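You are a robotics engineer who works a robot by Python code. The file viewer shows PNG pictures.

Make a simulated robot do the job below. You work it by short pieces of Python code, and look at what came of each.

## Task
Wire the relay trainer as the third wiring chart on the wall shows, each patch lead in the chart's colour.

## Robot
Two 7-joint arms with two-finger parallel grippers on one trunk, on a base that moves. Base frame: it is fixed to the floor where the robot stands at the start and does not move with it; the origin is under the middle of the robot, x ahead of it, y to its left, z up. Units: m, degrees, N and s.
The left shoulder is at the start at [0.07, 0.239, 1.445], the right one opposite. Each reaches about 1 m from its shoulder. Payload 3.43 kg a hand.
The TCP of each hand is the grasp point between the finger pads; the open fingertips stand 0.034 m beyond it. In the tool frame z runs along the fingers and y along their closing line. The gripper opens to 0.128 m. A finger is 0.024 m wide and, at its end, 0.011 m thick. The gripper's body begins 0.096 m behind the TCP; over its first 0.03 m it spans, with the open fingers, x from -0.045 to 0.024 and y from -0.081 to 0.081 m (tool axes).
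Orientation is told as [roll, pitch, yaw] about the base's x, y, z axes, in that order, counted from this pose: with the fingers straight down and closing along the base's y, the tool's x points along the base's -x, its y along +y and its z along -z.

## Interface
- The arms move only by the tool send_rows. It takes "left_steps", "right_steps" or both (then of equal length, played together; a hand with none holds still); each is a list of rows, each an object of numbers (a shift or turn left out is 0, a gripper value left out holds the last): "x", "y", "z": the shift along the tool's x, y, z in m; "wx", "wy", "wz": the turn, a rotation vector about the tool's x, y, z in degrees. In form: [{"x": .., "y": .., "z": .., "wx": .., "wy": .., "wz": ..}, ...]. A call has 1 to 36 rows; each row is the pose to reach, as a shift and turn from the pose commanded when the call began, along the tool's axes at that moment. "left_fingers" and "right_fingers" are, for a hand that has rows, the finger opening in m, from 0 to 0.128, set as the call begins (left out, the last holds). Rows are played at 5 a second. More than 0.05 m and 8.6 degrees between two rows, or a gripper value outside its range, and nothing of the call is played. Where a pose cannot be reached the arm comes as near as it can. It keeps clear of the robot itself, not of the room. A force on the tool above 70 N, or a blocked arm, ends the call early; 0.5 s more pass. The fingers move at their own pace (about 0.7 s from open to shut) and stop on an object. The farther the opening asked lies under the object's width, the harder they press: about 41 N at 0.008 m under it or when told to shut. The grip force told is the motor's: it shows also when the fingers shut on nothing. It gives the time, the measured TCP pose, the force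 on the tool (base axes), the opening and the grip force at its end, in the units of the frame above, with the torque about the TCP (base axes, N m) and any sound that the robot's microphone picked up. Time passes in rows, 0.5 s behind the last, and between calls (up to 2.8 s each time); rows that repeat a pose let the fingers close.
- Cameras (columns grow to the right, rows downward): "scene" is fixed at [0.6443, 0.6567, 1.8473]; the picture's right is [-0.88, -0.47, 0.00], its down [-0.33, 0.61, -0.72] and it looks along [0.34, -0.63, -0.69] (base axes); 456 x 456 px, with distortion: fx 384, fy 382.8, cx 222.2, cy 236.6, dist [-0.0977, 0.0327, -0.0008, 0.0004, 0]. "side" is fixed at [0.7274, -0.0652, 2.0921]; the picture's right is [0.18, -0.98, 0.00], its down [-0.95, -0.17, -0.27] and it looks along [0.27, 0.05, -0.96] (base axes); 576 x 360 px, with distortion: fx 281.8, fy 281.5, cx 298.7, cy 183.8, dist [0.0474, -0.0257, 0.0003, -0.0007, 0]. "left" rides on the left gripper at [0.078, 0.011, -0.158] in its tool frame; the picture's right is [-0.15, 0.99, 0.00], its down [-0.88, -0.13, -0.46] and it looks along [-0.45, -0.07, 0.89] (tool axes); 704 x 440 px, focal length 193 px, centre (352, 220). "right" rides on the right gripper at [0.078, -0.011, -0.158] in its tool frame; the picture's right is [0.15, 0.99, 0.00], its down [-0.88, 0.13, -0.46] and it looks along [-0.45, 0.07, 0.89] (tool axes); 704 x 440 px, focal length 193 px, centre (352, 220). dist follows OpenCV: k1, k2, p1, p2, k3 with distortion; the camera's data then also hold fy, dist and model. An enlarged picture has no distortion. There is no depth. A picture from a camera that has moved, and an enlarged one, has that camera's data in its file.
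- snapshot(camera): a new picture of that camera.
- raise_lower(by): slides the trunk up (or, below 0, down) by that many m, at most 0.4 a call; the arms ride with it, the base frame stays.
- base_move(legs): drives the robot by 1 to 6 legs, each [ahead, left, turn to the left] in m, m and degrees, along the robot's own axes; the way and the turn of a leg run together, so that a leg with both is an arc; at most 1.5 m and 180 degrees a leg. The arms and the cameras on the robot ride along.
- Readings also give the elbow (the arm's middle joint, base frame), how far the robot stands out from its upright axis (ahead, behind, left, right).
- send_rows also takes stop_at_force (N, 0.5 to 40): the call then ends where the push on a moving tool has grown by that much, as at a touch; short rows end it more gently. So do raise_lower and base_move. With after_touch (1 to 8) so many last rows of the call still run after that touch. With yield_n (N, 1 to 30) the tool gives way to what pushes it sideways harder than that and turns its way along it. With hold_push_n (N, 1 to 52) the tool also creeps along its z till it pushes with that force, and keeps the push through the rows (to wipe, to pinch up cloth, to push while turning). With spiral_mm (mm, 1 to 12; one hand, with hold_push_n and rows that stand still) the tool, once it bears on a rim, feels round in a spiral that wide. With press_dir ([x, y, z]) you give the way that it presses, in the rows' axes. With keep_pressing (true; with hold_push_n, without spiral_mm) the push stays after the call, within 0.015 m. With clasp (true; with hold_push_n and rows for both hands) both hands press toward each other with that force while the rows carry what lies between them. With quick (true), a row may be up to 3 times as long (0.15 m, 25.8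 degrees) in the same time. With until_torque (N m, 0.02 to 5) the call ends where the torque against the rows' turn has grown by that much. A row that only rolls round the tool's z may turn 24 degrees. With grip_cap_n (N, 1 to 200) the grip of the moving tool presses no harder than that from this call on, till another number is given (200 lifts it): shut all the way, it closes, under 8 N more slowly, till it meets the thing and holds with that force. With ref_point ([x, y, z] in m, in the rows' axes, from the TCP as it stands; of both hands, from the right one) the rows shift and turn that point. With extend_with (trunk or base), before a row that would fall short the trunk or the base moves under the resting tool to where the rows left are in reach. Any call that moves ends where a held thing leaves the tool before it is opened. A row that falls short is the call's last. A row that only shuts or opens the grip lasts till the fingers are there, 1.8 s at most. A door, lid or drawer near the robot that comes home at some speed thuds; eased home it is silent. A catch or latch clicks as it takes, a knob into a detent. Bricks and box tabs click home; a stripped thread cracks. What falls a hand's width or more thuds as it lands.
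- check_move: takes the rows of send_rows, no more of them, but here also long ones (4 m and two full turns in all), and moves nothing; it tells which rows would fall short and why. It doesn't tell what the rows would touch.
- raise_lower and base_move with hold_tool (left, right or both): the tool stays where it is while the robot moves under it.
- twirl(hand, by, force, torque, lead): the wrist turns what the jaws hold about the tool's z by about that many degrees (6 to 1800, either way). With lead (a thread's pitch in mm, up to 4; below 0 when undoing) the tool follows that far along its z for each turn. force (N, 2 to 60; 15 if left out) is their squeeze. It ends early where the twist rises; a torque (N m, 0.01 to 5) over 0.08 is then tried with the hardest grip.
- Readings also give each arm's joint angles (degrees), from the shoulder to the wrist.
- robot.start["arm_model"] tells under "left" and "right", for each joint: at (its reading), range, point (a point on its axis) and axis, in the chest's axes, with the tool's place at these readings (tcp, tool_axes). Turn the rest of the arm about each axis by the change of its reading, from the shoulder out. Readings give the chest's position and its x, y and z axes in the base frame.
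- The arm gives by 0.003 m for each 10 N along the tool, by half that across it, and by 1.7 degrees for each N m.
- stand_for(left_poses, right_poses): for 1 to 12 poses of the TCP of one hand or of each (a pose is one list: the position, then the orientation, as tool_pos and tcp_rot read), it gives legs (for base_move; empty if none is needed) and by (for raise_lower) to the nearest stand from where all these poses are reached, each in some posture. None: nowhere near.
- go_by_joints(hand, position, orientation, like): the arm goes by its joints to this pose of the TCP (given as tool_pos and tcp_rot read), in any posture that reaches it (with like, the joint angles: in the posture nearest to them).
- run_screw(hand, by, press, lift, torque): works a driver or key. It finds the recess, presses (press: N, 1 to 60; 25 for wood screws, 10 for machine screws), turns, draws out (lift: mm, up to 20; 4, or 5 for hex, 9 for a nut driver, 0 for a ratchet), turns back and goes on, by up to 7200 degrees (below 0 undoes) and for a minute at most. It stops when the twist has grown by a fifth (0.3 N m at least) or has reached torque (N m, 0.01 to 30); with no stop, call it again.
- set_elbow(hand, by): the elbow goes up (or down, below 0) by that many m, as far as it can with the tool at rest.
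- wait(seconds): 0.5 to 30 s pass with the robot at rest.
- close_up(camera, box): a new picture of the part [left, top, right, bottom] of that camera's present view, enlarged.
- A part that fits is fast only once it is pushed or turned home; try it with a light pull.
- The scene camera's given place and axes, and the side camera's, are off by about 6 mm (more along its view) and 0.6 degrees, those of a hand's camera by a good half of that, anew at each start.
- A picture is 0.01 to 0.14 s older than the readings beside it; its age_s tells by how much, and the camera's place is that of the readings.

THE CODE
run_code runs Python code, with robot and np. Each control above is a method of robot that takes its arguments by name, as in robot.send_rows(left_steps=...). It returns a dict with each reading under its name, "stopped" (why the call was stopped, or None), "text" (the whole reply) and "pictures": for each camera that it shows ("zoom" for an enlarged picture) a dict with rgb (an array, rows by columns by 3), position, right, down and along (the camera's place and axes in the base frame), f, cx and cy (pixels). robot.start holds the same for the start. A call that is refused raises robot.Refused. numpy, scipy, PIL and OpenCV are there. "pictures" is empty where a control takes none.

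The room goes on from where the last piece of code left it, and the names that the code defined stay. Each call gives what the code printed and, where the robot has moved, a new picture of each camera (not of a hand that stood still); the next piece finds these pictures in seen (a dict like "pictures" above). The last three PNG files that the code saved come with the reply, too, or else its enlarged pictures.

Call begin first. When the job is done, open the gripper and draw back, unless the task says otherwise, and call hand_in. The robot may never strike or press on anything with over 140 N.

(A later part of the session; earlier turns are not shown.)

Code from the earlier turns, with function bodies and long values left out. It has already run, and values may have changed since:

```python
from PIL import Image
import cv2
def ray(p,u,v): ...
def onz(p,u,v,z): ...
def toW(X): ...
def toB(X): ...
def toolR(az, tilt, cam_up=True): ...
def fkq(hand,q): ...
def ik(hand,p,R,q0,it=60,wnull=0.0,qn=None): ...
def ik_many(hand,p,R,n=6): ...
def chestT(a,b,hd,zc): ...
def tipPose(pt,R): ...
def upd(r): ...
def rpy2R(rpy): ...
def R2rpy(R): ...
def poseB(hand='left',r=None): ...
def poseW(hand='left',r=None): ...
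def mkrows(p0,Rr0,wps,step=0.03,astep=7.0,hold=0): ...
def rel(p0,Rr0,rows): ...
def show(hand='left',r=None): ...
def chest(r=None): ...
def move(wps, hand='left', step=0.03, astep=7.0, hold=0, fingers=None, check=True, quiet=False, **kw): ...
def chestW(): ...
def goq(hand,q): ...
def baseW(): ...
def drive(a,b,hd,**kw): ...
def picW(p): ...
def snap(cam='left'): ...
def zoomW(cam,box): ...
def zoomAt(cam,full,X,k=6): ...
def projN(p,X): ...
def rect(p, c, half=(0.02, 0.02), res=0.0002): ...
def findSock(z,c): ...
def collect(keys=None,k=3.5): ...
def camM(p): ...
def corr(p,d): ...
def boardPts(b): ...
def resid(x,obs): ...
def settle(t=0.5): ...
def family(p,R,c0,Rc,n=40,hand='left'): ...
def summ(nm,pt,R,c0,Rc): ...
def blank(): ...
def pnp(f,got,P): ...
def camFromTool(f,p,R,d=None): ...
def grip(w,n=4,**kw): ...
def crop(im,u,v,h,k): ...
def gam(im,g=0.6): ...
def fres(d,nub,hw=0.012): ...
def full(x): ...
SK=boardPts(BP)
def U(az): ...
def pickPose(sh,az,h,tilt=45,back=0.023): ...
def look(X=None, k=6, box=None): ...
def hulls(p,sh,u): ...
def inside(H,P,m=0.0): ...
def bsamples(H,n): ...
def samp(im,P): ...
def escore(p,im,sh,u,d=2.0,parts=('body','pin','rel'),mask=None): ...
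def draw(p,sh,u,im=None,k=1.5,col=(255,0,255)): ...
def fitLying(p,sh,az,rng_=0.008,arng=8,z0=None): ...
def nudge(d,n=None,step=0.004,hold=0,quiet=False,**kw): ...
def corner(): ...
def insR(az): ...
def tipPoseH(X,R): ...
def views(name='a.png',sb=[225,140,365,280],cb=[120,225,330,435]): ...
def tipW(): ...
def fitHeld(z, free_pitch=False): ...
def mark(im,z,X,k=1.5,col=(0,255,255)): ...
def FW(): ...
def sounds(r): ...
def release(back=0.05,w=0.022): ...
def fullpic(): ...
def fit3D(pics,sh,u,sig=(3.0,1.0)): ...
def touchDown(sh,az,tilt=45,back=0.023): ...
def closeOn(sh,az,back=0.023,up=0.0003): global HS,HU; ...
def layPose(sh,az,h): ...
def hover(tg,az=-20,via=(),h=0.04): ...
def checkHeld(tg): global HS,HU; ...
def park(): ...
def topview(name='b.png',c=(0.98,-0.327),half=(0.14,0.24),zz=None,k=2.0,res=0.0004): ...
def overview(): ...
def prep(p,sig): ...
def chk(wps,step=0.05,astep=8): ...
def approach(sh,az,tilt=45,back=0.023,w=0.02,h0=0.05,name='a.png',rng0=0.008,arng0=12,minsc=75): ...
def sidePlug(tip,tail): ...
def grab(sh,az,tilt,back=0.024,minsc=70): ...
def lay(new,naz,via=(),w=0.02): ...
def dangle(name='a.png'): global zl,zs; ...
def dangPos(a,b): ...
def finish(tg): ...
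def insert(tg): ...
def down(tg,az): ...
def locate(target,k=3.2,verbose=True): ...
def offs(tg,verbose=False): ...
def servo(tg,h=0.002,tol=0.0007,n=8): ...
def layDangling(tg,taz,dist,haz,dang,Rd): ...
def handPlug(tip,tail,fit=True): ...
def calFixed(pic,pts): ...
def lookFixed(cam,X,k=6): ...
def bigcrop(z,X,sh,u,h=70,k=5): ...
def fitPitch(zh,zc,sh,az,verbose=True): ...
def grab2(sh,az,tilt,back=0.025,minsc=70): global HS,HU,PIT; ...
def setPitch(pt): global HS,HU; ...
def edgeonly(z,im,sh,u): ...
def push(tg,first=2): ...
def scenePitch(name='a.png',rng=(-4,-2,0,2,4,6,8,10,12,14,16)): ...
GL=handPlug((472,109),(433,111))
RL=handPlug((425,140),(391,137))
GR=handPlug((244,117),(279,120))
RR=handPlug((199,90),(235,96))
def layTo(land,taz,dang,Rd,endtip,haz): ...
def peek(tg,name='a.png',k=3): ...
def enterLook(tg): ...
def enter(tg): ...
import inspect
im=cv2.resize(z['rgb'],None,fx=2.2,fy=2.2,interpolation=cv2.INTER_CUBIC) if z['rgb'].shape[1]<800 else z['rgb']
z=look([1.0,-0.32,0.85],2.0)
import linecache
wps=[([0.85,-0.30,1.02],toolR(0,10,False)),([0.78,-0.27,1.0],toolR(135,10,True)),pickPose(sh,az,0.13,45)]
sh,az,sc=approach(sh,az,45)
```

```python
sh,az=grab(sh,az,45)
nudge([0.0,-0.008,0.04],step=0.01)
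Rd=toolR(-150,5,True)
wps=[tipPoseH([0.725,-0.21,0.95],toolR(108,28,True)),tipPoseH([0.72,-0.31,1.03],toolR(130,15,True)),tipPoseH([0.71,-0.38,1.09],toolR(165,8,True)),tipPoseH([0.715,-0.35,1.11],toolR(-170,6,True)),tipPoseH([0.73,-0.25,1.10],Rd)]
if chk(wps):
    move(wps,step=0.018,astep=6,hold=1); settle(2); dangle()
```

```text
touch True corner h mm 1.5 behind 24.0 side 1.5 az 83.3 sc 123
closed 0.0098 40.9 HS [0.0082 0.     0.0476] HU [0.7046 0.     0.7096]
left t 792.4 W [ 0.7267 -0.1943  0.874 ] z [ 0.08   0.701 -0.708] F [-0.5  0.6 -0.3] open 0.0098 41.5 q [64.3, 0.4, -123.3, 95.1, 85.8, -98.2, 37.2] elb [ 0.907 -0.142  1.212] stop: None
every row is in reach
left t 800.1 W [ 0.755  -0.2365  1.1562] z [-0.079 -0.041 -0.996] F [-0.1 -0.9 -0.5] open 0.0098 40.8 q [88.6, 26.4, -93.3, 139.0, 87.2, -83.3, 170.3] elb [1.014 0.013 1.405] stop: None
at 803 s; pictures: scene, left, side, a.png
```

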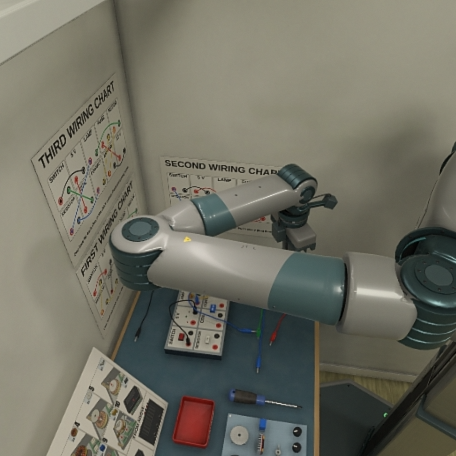

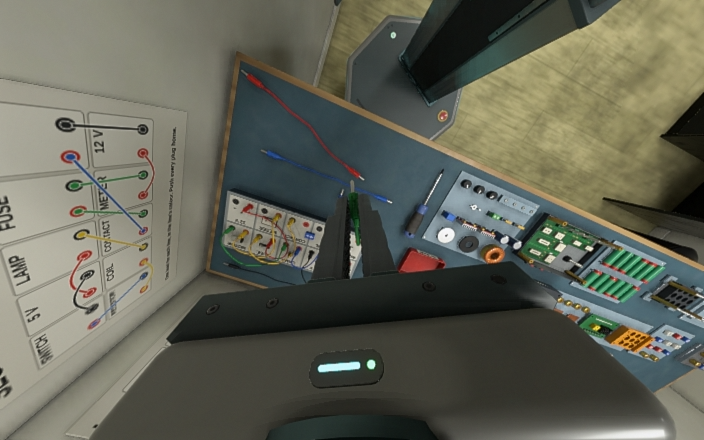

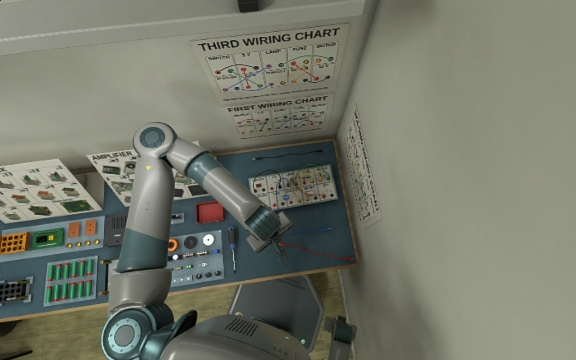

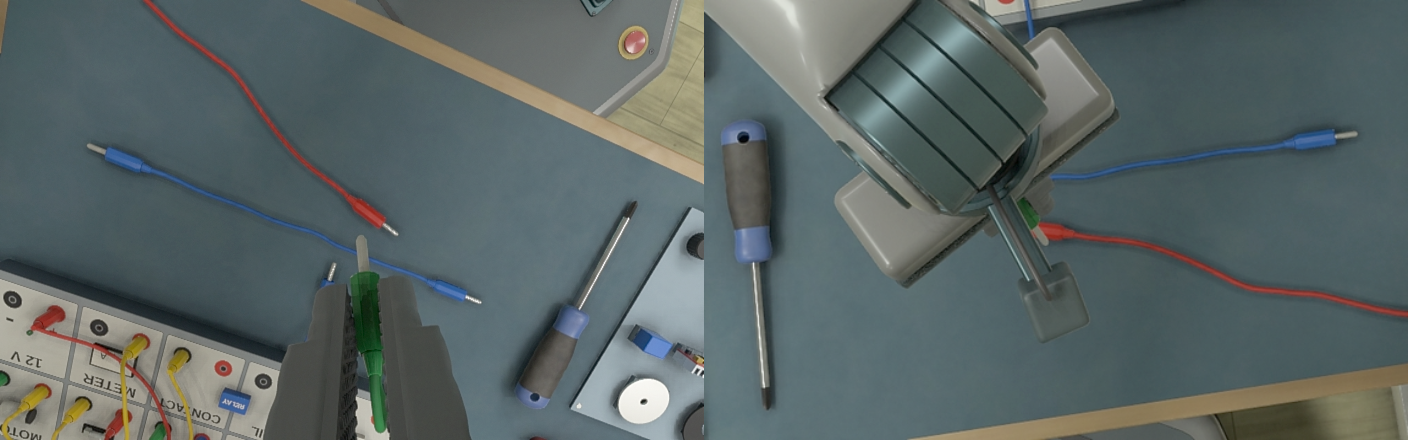

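```python
X=tipW()+[0.08,0.03,-0.2]
zc=lookFixed('scene',X,6); zl=look(X,5)
Image.fromarray(np.hstack([cv2.resize(gam(zc['rgb'],0.7),(700,700)),cv2.resize(gam(zl['rgb'],0.6),(1120,700))[:,200:900]])).save('a.png'); print(zc['rgb'].shape, tipW())
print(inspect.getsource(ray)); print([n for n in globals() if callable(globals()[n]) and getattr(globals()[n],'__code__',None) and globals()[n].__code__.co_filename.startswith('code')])
```

```text
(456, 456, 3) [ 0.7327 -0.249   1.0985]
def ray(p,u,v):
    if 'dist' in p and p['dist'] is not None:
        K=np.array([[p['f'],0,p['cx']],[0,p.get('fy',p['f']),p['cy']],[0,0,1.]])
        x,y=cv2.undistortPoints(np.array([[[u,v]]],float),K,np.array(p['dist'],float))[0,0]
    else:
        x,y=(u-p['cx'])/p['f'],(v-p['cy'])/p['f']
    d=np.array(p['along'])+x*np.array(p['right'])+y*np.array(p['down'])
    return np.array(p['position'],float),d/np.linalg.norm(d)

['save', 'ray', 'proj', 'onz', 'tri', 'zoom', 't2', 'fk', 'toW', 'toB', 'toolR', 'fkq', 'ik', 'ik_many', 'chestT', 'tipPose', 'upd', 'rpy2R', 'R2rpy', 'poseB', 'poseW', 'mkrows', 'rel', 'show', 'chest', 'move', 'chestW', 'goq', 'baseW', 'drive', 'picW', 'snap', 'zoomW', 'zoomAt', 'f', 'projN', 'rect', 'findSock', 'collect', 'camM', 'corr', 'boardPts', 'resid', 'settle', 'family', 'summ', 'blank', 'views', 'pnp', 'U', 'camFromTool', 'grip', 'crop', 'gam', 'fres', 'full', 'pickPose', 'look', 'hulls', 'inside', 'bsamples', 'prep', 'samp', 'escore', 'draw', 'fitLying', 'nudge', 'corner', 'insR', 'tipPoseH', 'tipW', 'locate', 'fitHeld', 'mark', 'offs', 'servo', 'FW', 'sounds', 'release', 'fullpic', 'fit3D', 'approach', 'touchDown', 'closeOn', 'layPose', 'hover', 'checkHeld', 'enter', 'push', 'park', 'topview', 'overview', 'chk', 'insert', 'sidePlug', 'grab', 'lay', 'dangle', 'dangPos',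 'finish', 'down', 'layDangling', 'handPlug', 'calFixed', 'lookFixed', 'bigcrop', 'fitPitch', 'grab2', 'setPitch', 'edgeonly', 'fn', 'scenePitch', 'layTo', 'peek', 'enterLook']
at 804 s; pictures: a.png
```

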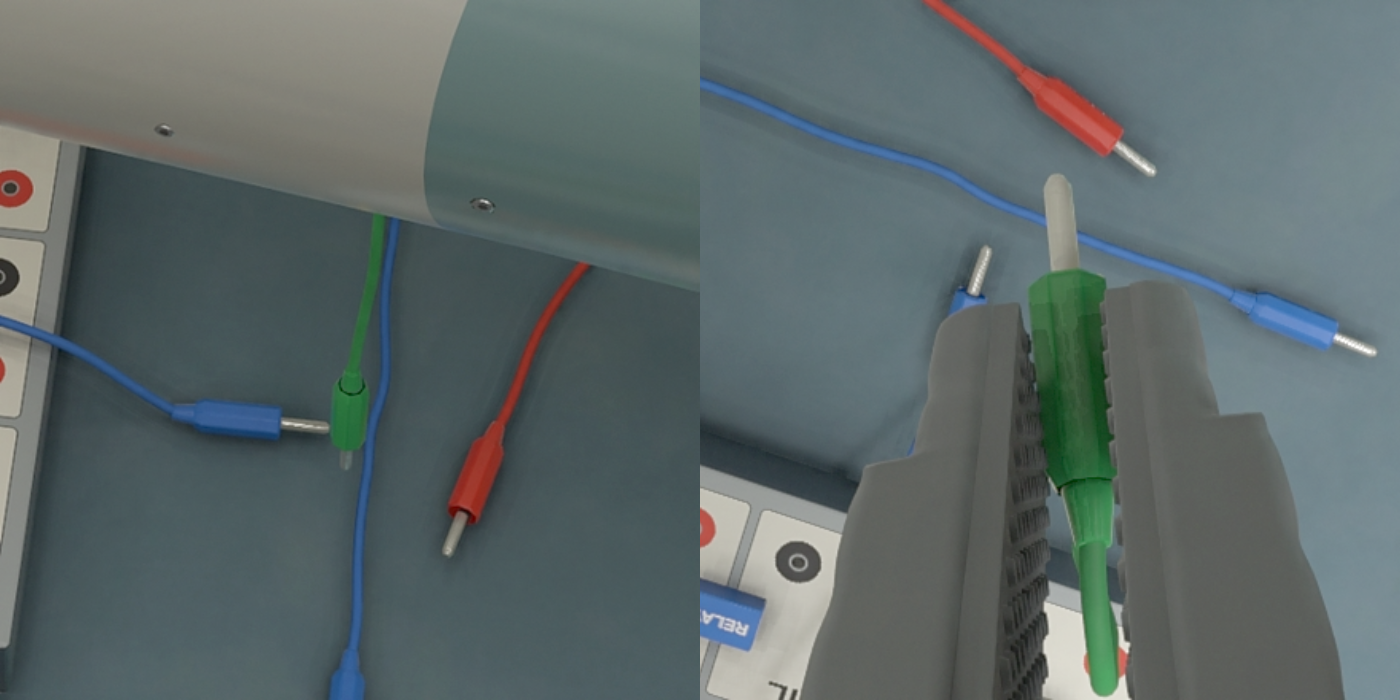

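```python
X=onz(zc,346*456/700,468*456/700,tipW()[2]-0.24); print(X,X-tipW()); dang=X-tipW(); dang[2]=-0.24
tg='T1'
layTo([0.81,-0.168],172,dang,Rd,[0.975,-0.192,0.895],0)
views('b.png'); peek(tg)
```

```text
[ 0.8087 -0.1992  0.8585] [ 0.0759  0.0498 -0.24  ]
land [ 0.81   -0.168   0.7996] [ 0.7341 -0.2178  1.0396]
every row is in reach
left t 805.7 W [ 0.7576 -0.2045  1.1162] z [-0.073 -0.048 -0.996] F [0.1 0.5 0.9] open 0.0097 41.4 q [84.1, 30.8, -97.3, 143.2, 79.0, -83.0, 171.0] elb [1.012 0.046 1.371] stop: None
left t 813.2 W [ 0.9448 -0.193   0.9542] z [ 0.703 -0.001 -0.711] F [-0.9  0.  -0.8] open 0.0097 40.5 q [73.2, 24.8, -126.5, 123.2, 22.7, -101.6, 143.8] elb [0.989 0.017 1.279] stop: None
at 814 s; pictures: scene, left, side, b.png, a.png
```

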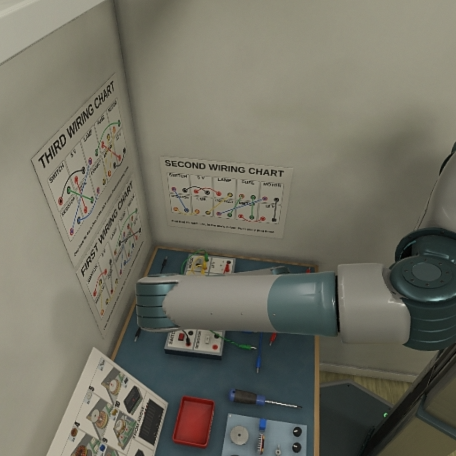

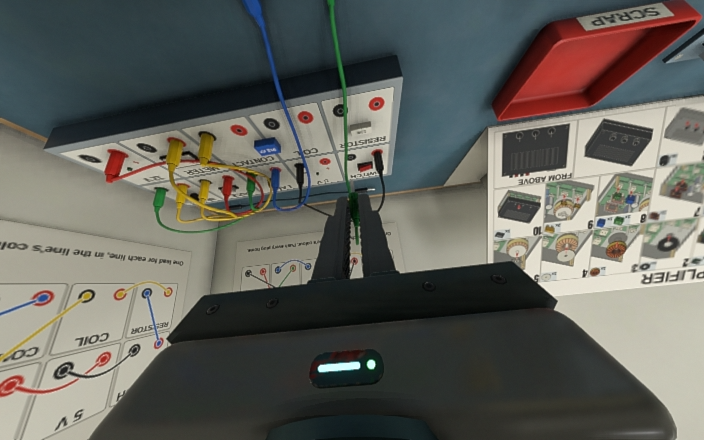

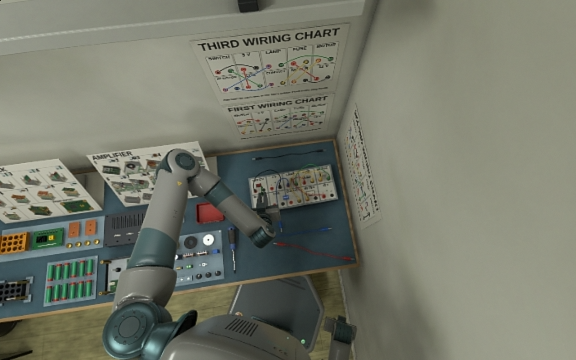

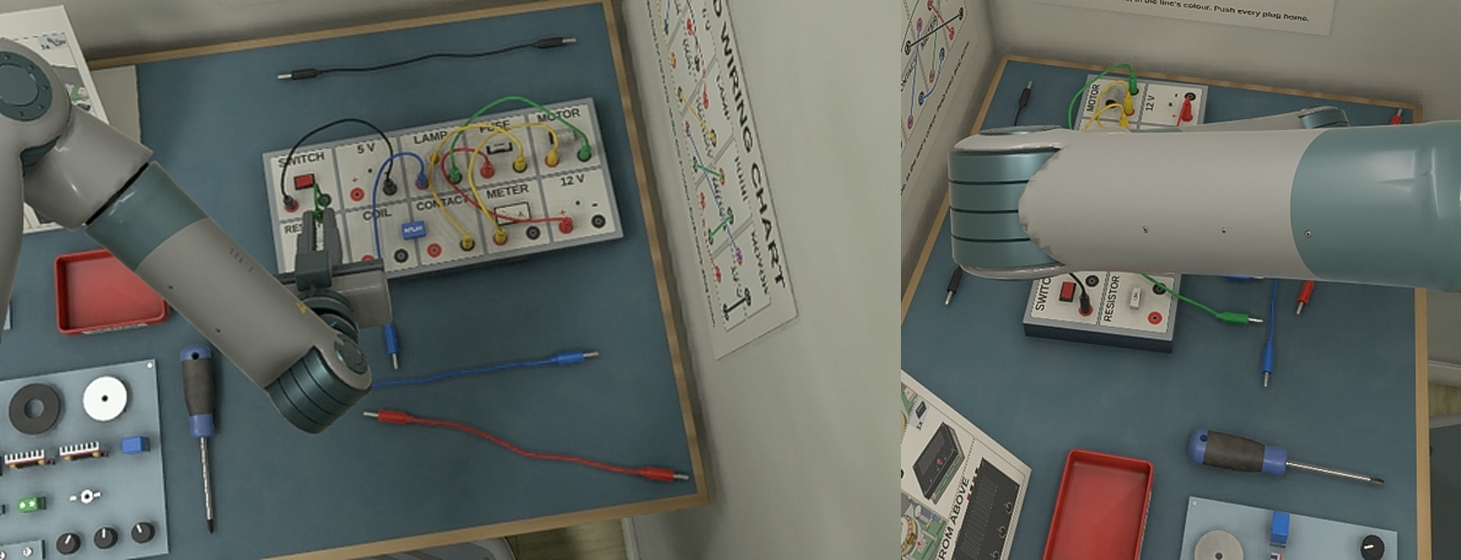

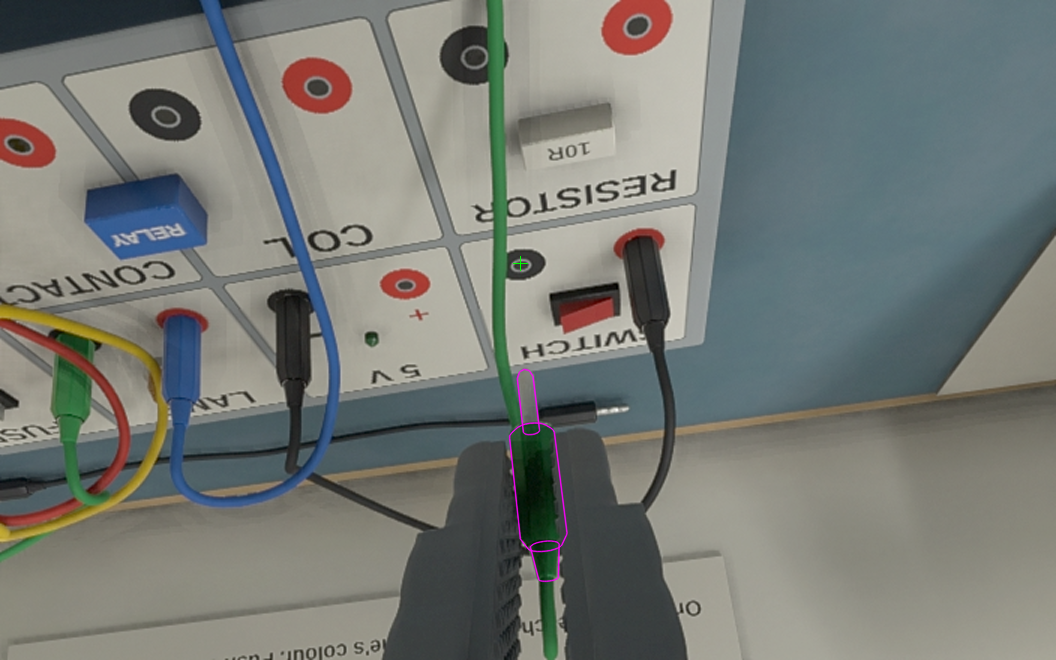

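```python
wps=[tipPoseH([0.975,-0.194,0.908],insR(0)),tipPoseH([0.975,-0.212,0.908],insR(20))]
if chk(wps):
    move(wps,step=0.006,astep=4,hold=1); settle(1)
    views('b.png'); peek(tg)
```

```text
every row is in reach
left t 816.4 W [ 0.9506 -0.2219  0.9628] z [ 0.661  0.243 -0.71 ] F [ 0.4 -0.4 -0.6] open 0.0097 40.9 q [69.8, 19.4, -114.5, 112.8, 37.3, -110.4, 150.6] elb [ 0.976 -0.024  1.26 ] stop: None
at 817 s; pictures: scene, left, side, b.png, a.png
```

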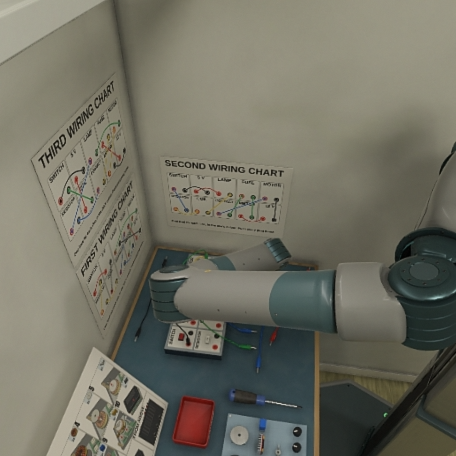

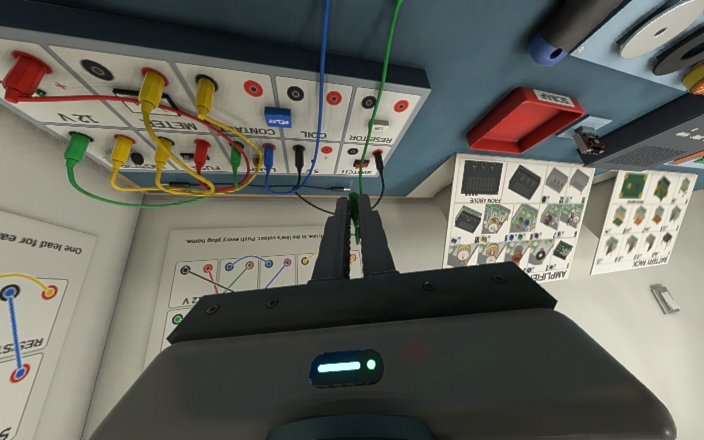

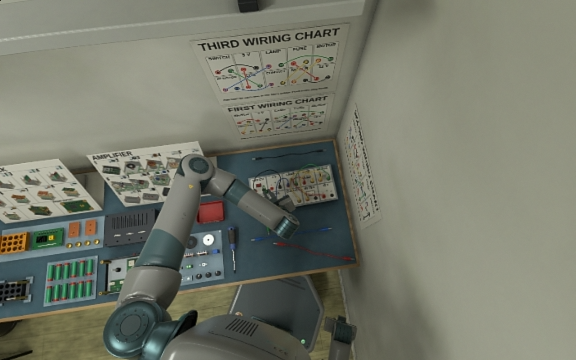

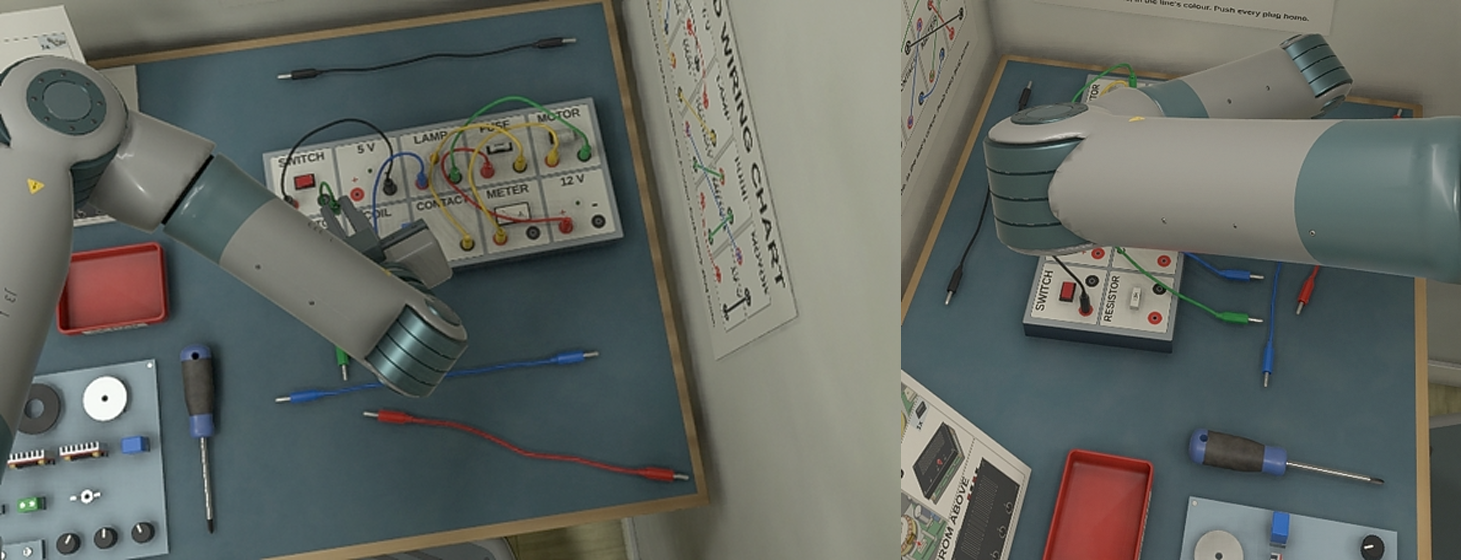

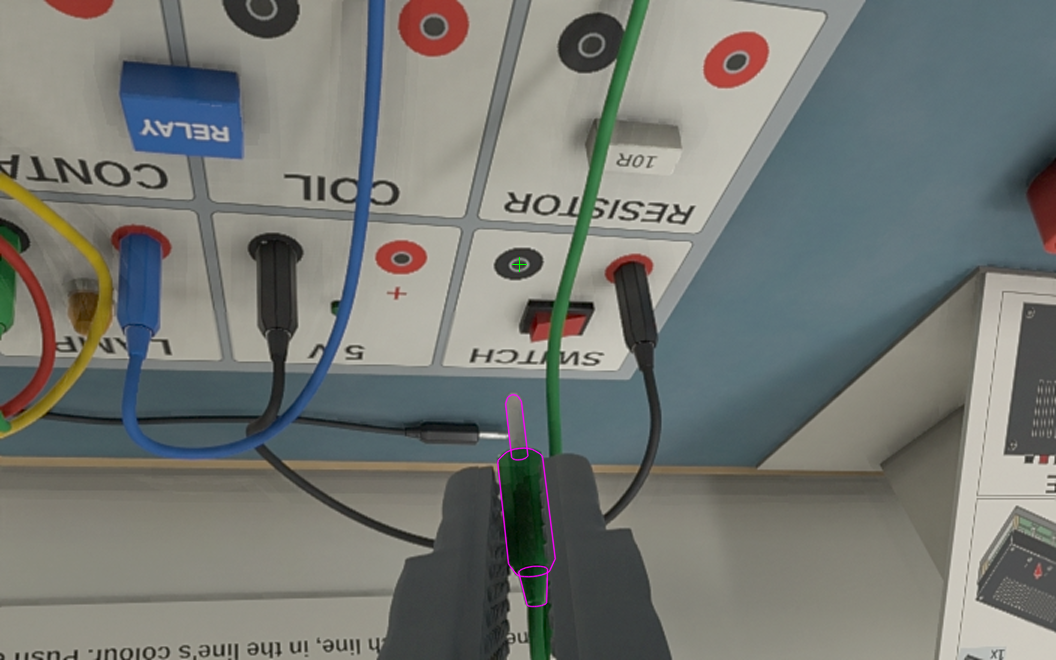

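```python
ZT=SK['T1'][2]
r=move([tipPoseH([0.985,-0.213,ZT+0.03],insR(20)),tipPoseH([0.99,-0.21,ZT+0.010],insR(14))],step=0.005,astep=3,stop_at_force=4); settle()
peek(tg,'b.png',4)
if not r['stopped']:
    r=move([tipPoseH(SK[tg]+[0,0,0.009],insR(8))],step=0.004,astep=3,stop_at_force=4); settle()
    checkHeld(tg)
```

```text
left t 820.6 W [ 0.9628 -0.2175  0.9016] z [ 0.685  0.177 -0.707] F [-0.1 -0.5  1. ] open 0.0097 40.9 q [66.7, 19.4, -120.4, 106.7, 29.3, -101.5, 147.9] elb [ 0.967 -0.016  1.236] stop: None
left t 823.2 W [ 0.9864 -0.1962  0.8987] z [ 0.696  0.095 -0.712] F [ 0.   0.6 -1.3] open 0.0097 40.8 q [68.1, 24.7, -122.9, 109.7, 23.4, -95.9, 143.0] elb [0.976 0.023 1.25 ] stop: None
held fit [ 0.05 -0.15  0.13] 33.0 opening 0.0097
rings ['T2', 'B0', 'B2'] rms px 0.01 tip err mm [-0.06  0.12  0.38]
tip - socket [-0.52  0.35  7.86]
at 824 s; pictures: scene, left, side, b.png, a.png
```

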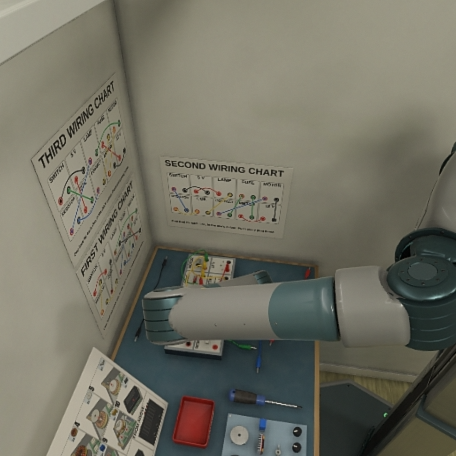

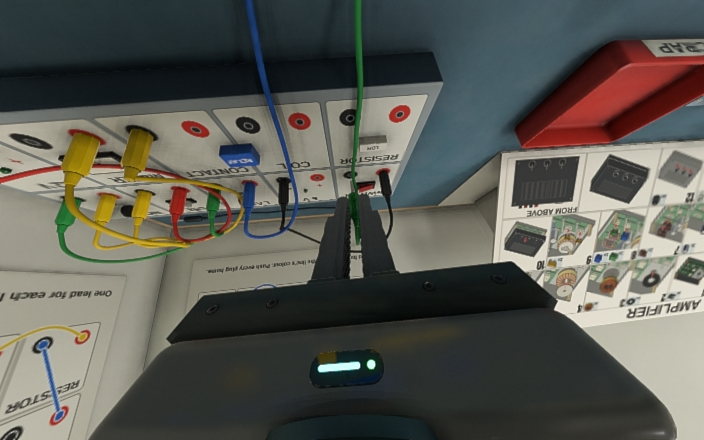

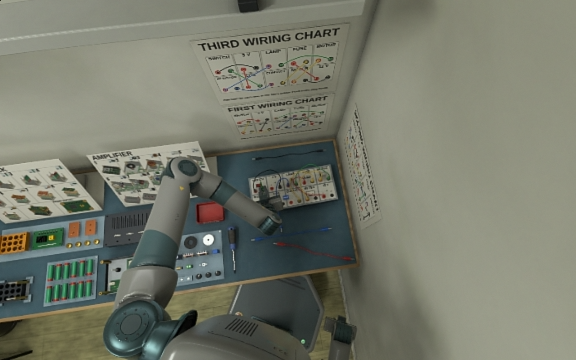

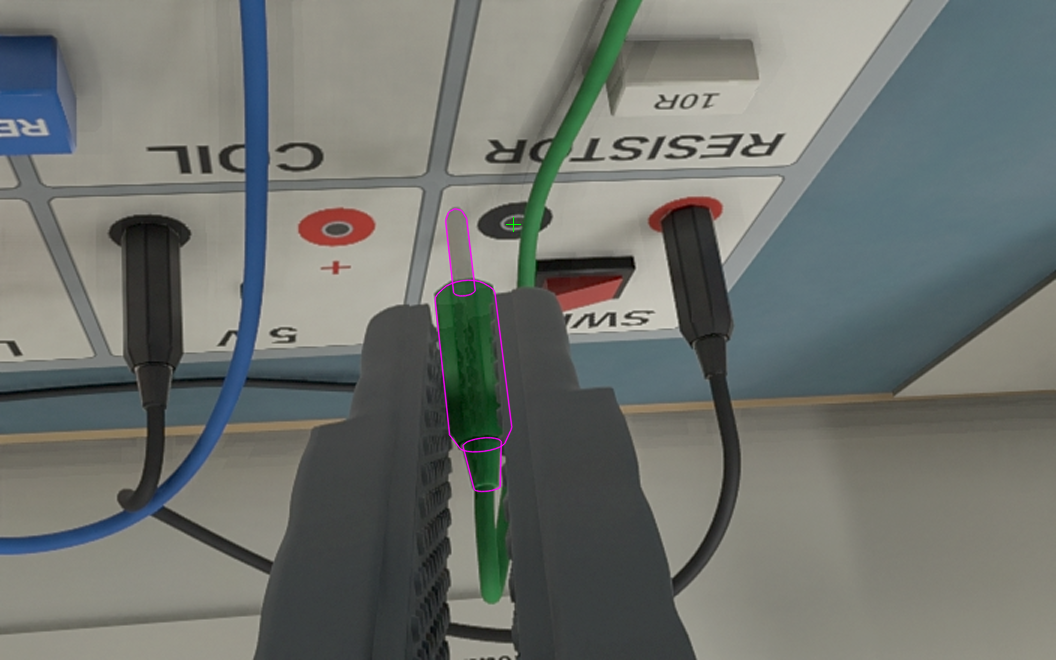

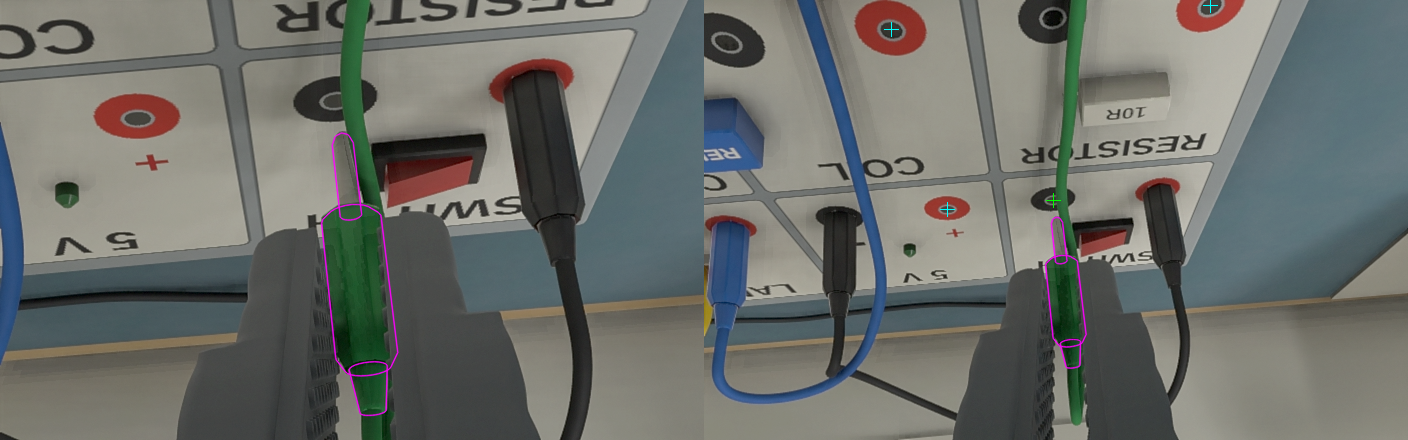

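```python
wps=[tipPoseH(SK[tg]+[0,0,0.006],insR(24)),tipPoseH(SK[tg]+[0,0.008,0.004],insR(24)),tipPoseH(SK[tg]+[0,0.0,0.004],insR(24))]
if chk(wps):
    r=move(wps,step=0.003,astep=3,stop_at_force=4); settle()
    checkHeld(tg); peek(tg,'b.png',5)
```

```text
every row is in reach
left t 826.7 W [ 0.9894 -0.2036  0.8962] z [ 0.644  0.282 -0.711] F [0.6 0.5 0.3] open 0.0097 41.1 q [64.7, 21.3, -115.1, 101.5, 32.3, -102.1, 148.4] elb [ 0.965 -0.004  1.229] stop: None
held fit [0.68 0.16 0.29] 29.9 opening 0.0097
rings ['B0', 'T2', 'B2'] rms px 0.01 tip err mm [ 0.83  0.02 -0.92]
tip - socket [1.36 0.47 3.48]
at 827 s; pictures: scene, left, side, a.png, b.png
```

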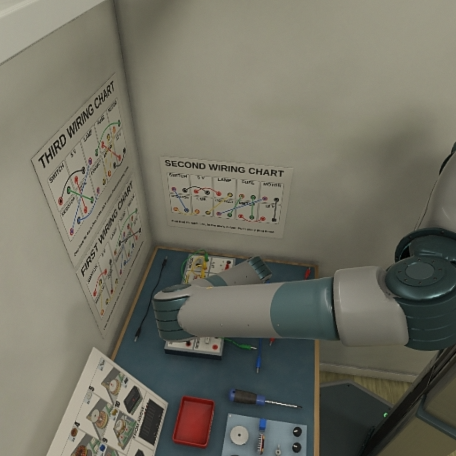

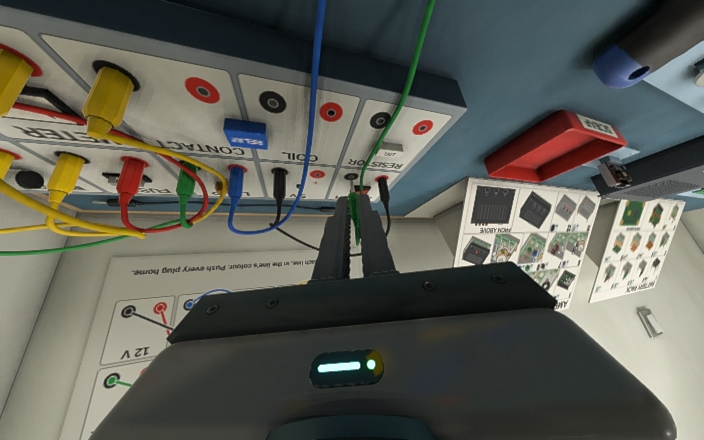

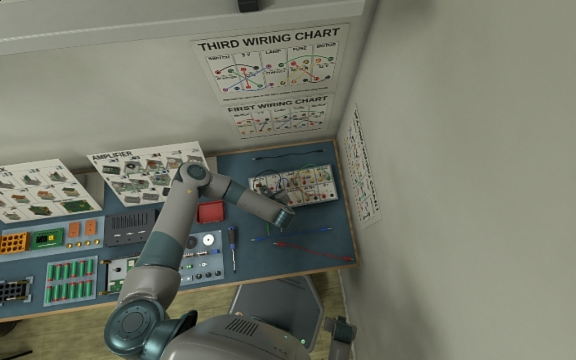

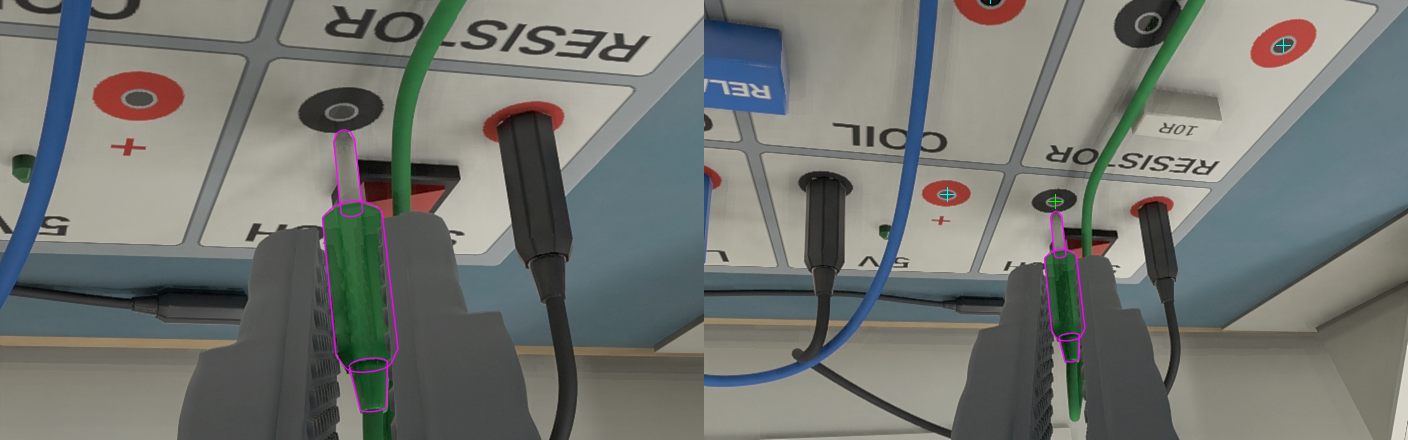

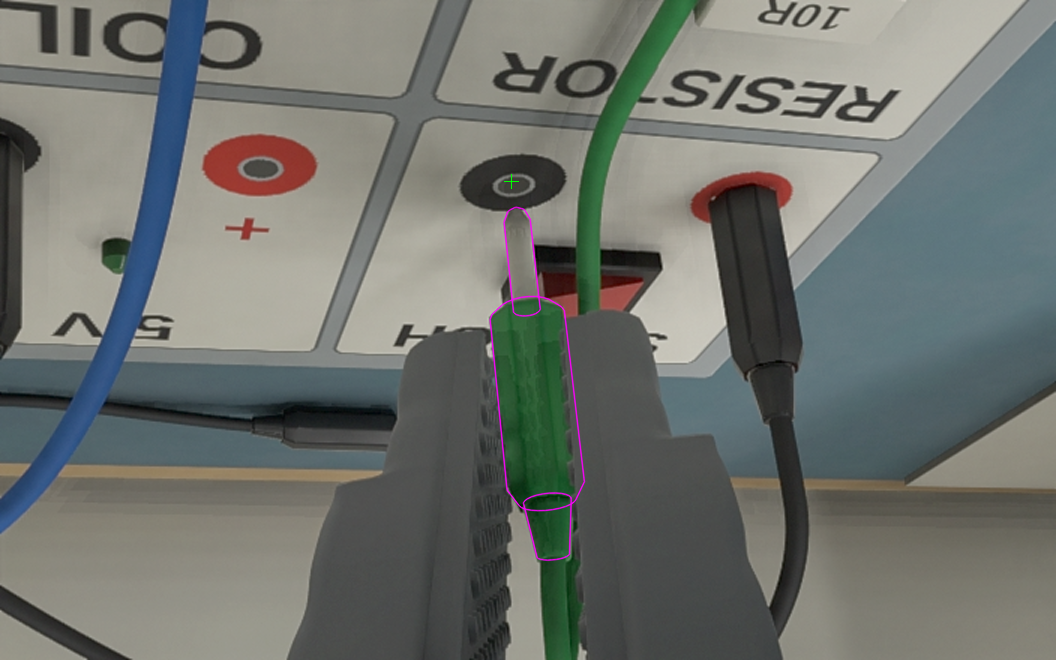

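```python
e=enterLook(tg)
```

```text
servo [(1.4, 0.5, 3.5), (1.0, -0.6, 1.7)]
entered [ 0.13  0.19 -5.16] [1.  1.  2.2] 
[  0.1524   0.2238 -11.1241] [0.2141 2.4646 3.6   ]
at 832 s; pictures: scene, left, side, a.png
```

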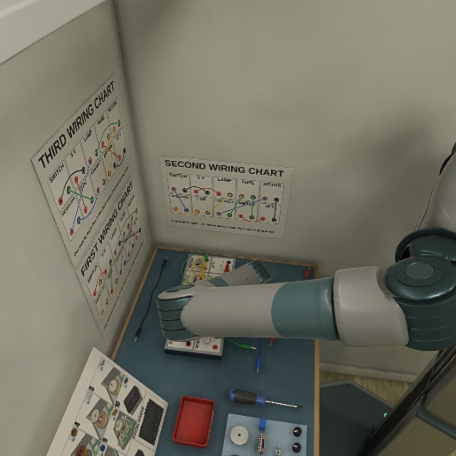

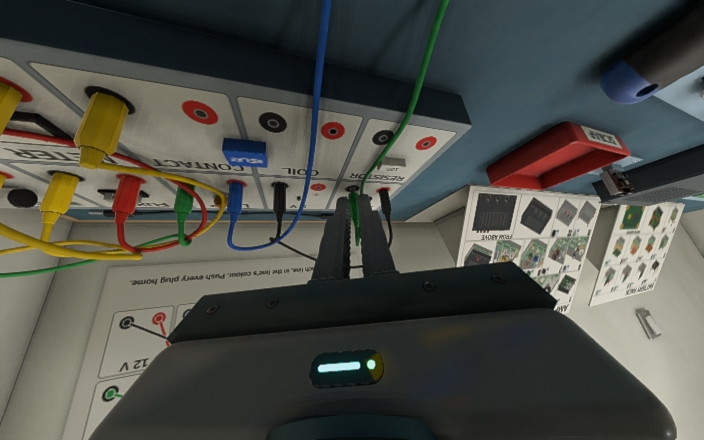

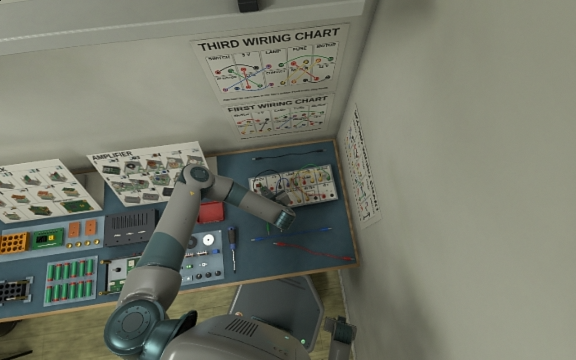

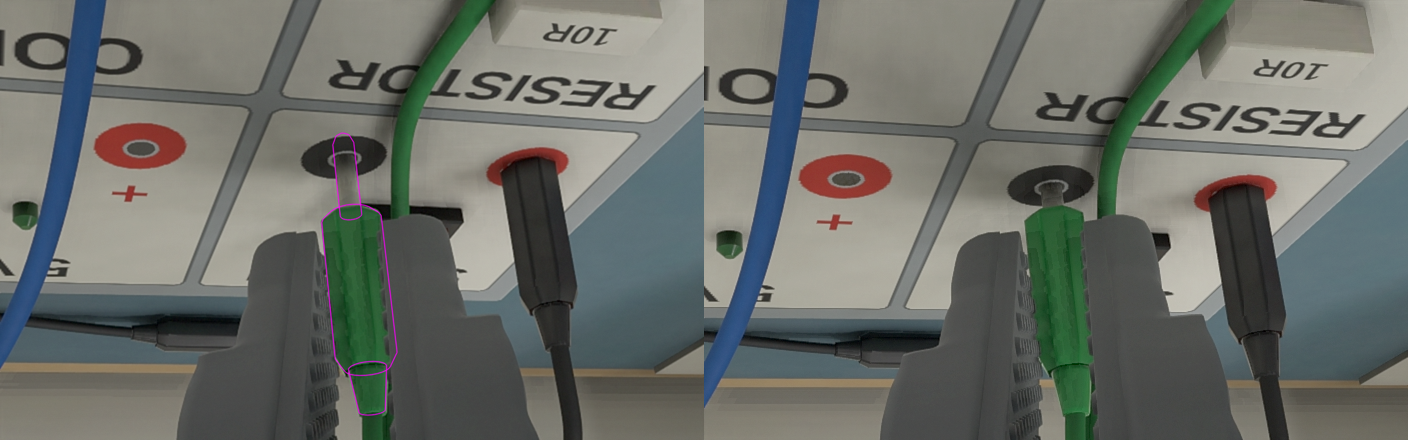

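```python
ok=push(tg,first=1); print(ok)
if ok:
    finish(tg)
    p,R=poseW(); move([(p+[-0.01,-0.01,0.05],R),([0.93,-0.26,1.02],toolR(5,35,False))],step=0.015,hold=1); settle()
    views('b.png'); z=look([0.96,-0.22,0.84],2.5); Image.fromarray(gam(z['rgb'],0.8)[::-1,::-1]).resize((1056,660)).save('c.png')
```

```text
push [(-11.6, 5.5, 2.2), (-12.6, 7.7, 2.0), (-13.1, 10.1, 2.6), (-16.4, 8.4, 1.4, 'heard: snap'), (-17.7, 11.7, 2.2), (-17.7, 17.7, 3.0)]
True
left t 842.0 W [ 0.9557 -0.2185  0.9135] z [ 0.646  0.282 -0.71 ] F [ 0.2  0.3 -0.6] open 0.0214 0.0 q [64.5, 18.8, -114.0, 105.2, 33.9, -107.7, 151.3] elb [ 0.96  -0.022  1.221] stop: None
left t 844.6 W [ 0.9301 -0.2591  1.0182] z [ 0.571  0.05  -0.819] F [-1.1  0.2 -0.2] open 0.0214 0.0 q [74.8, 22.2, -108.4, 121.9, 41.4, -104.1, 137.4] elb [ 0.992 -0.013  1.298] stop: None
at 845 s; pictures: scene, left, side, a.png, b.png, c.png
```

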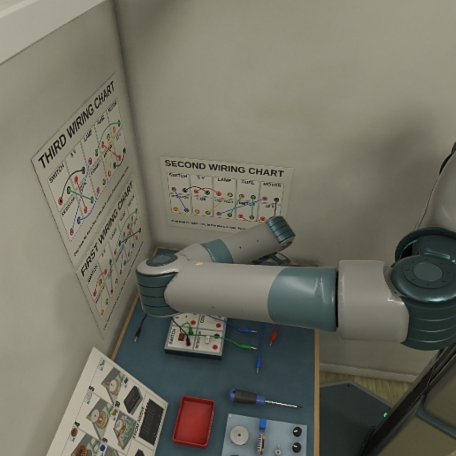

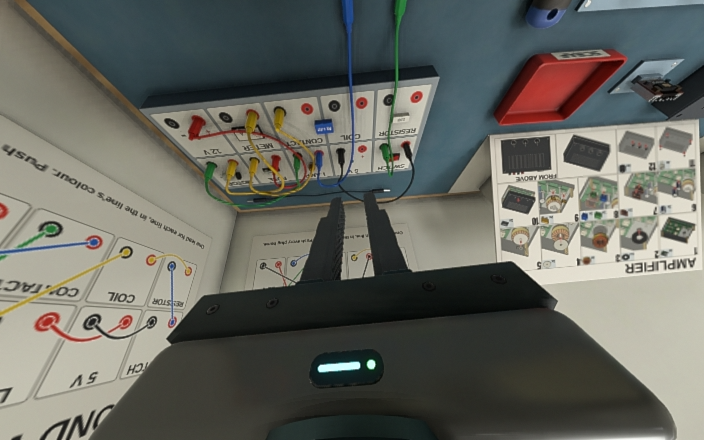

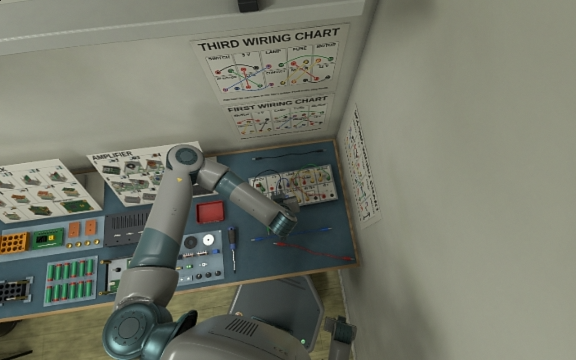

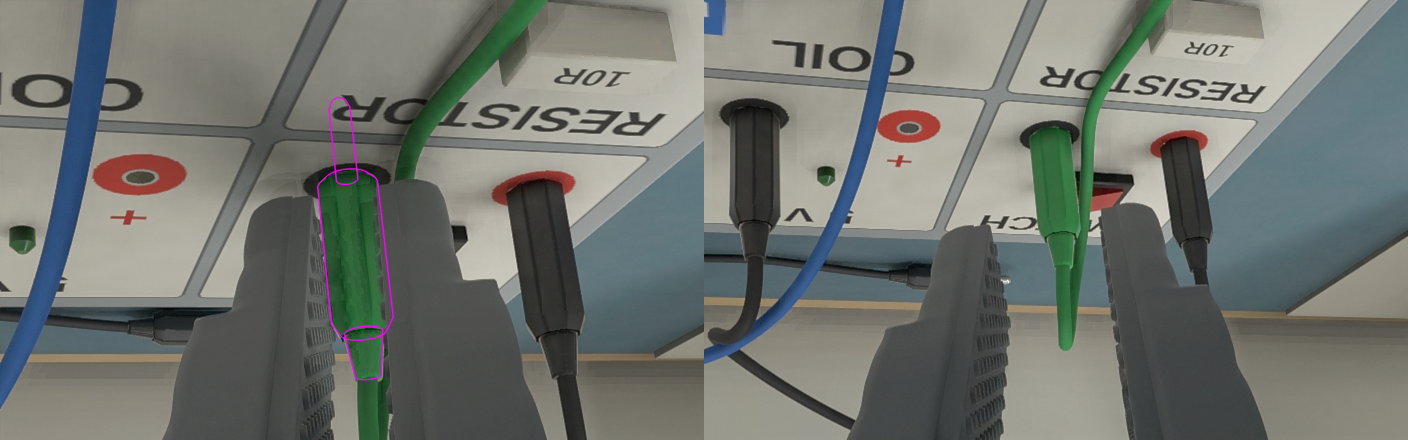

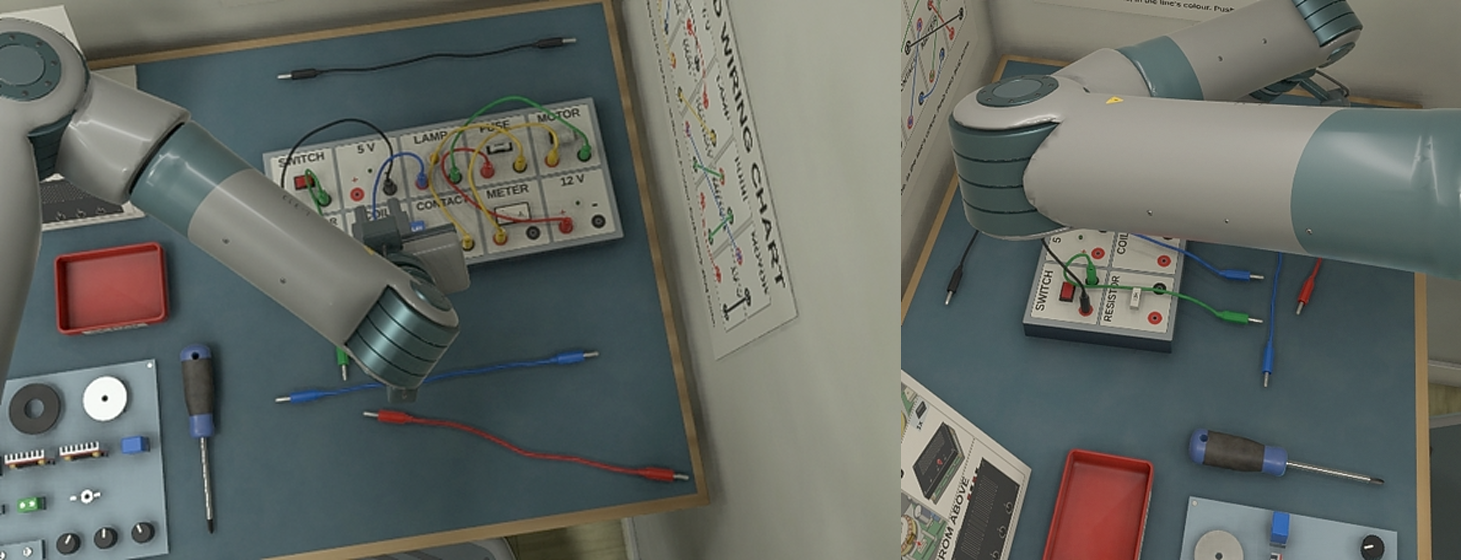

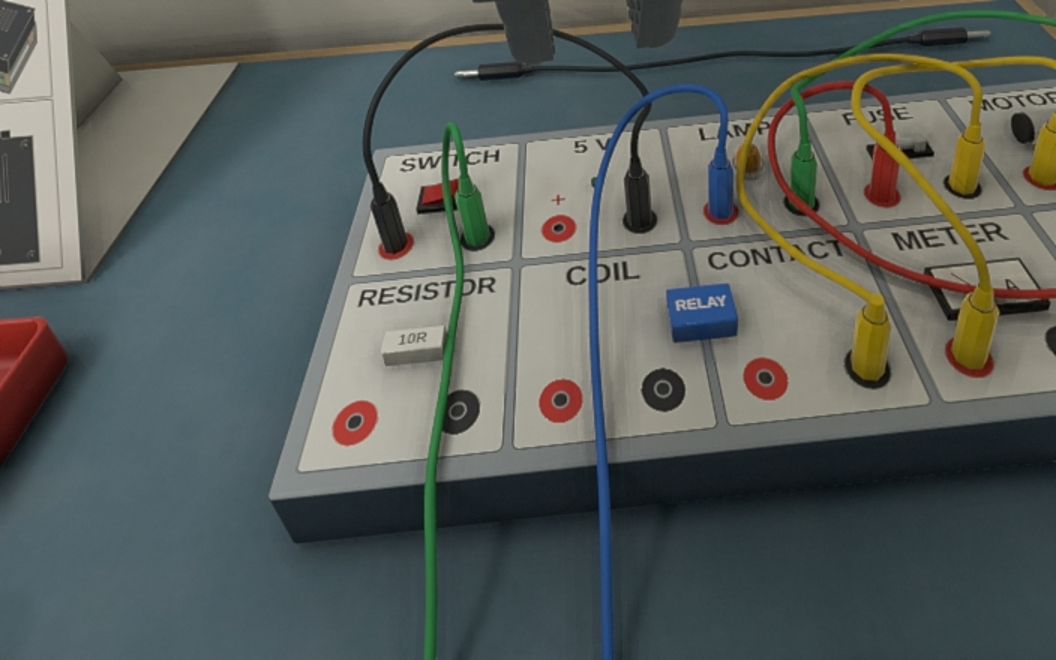

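```python
sh,az=RL
wps=[([0.85,-0.30,1.02],toolR(0,10,False)),([0.79,-0.29,1.0],toolR(130,10,True)),pickPose(sh,az,0.13,45)]
assert chk(wps+[pickPose(sh,az,0,45)])
move(wps,hold=1,fingers=0.02)
sh,az,sc=approach(sh,az,45)
```

```text
every row is in reach
left t 850.5 W [ 0.7557 -0.2576  0.9615] z [ 0.184  0.687 -0.703] F [-0.1  0.4 -0.6] open 0.0195 0.0 q [74.1, -5.0, -119.7, 95.4, 92.4, -104.0, 29.6] elb [ 0.912 -0.192  1.283] stop: None
left t 854.2 W [ 0.7559 -0.2568  0.8843] z [ 0.189  0.681 -0.707] F [-0.4  0.1  0.3] open 0.0195 0.1 q [67.9, -6.9, -124.8, 86.4, 86.8, -99.6, 25.2] elb [ 0.887 -0.192  1.233] stop: None
fit [ 0.7666 -0.2194  0.8049] 75.4 129
left t 857.0 W [ 0.7555 -0.2566  0.8426] z [ 0.17   0.685 -0.708] F [ 0.3 -0.   0. ] open 0.0195 0.2 q [63.8, -7.7, -126.2, 79.4, 84.5, -97.5, 21.7] elb [ 0.868 -0.193  1.208] stop: None
fit [ 0.7653 -0.2189  0.8049] 74.2 128
at 858 s; pictures: scene, left, side, a.png
```

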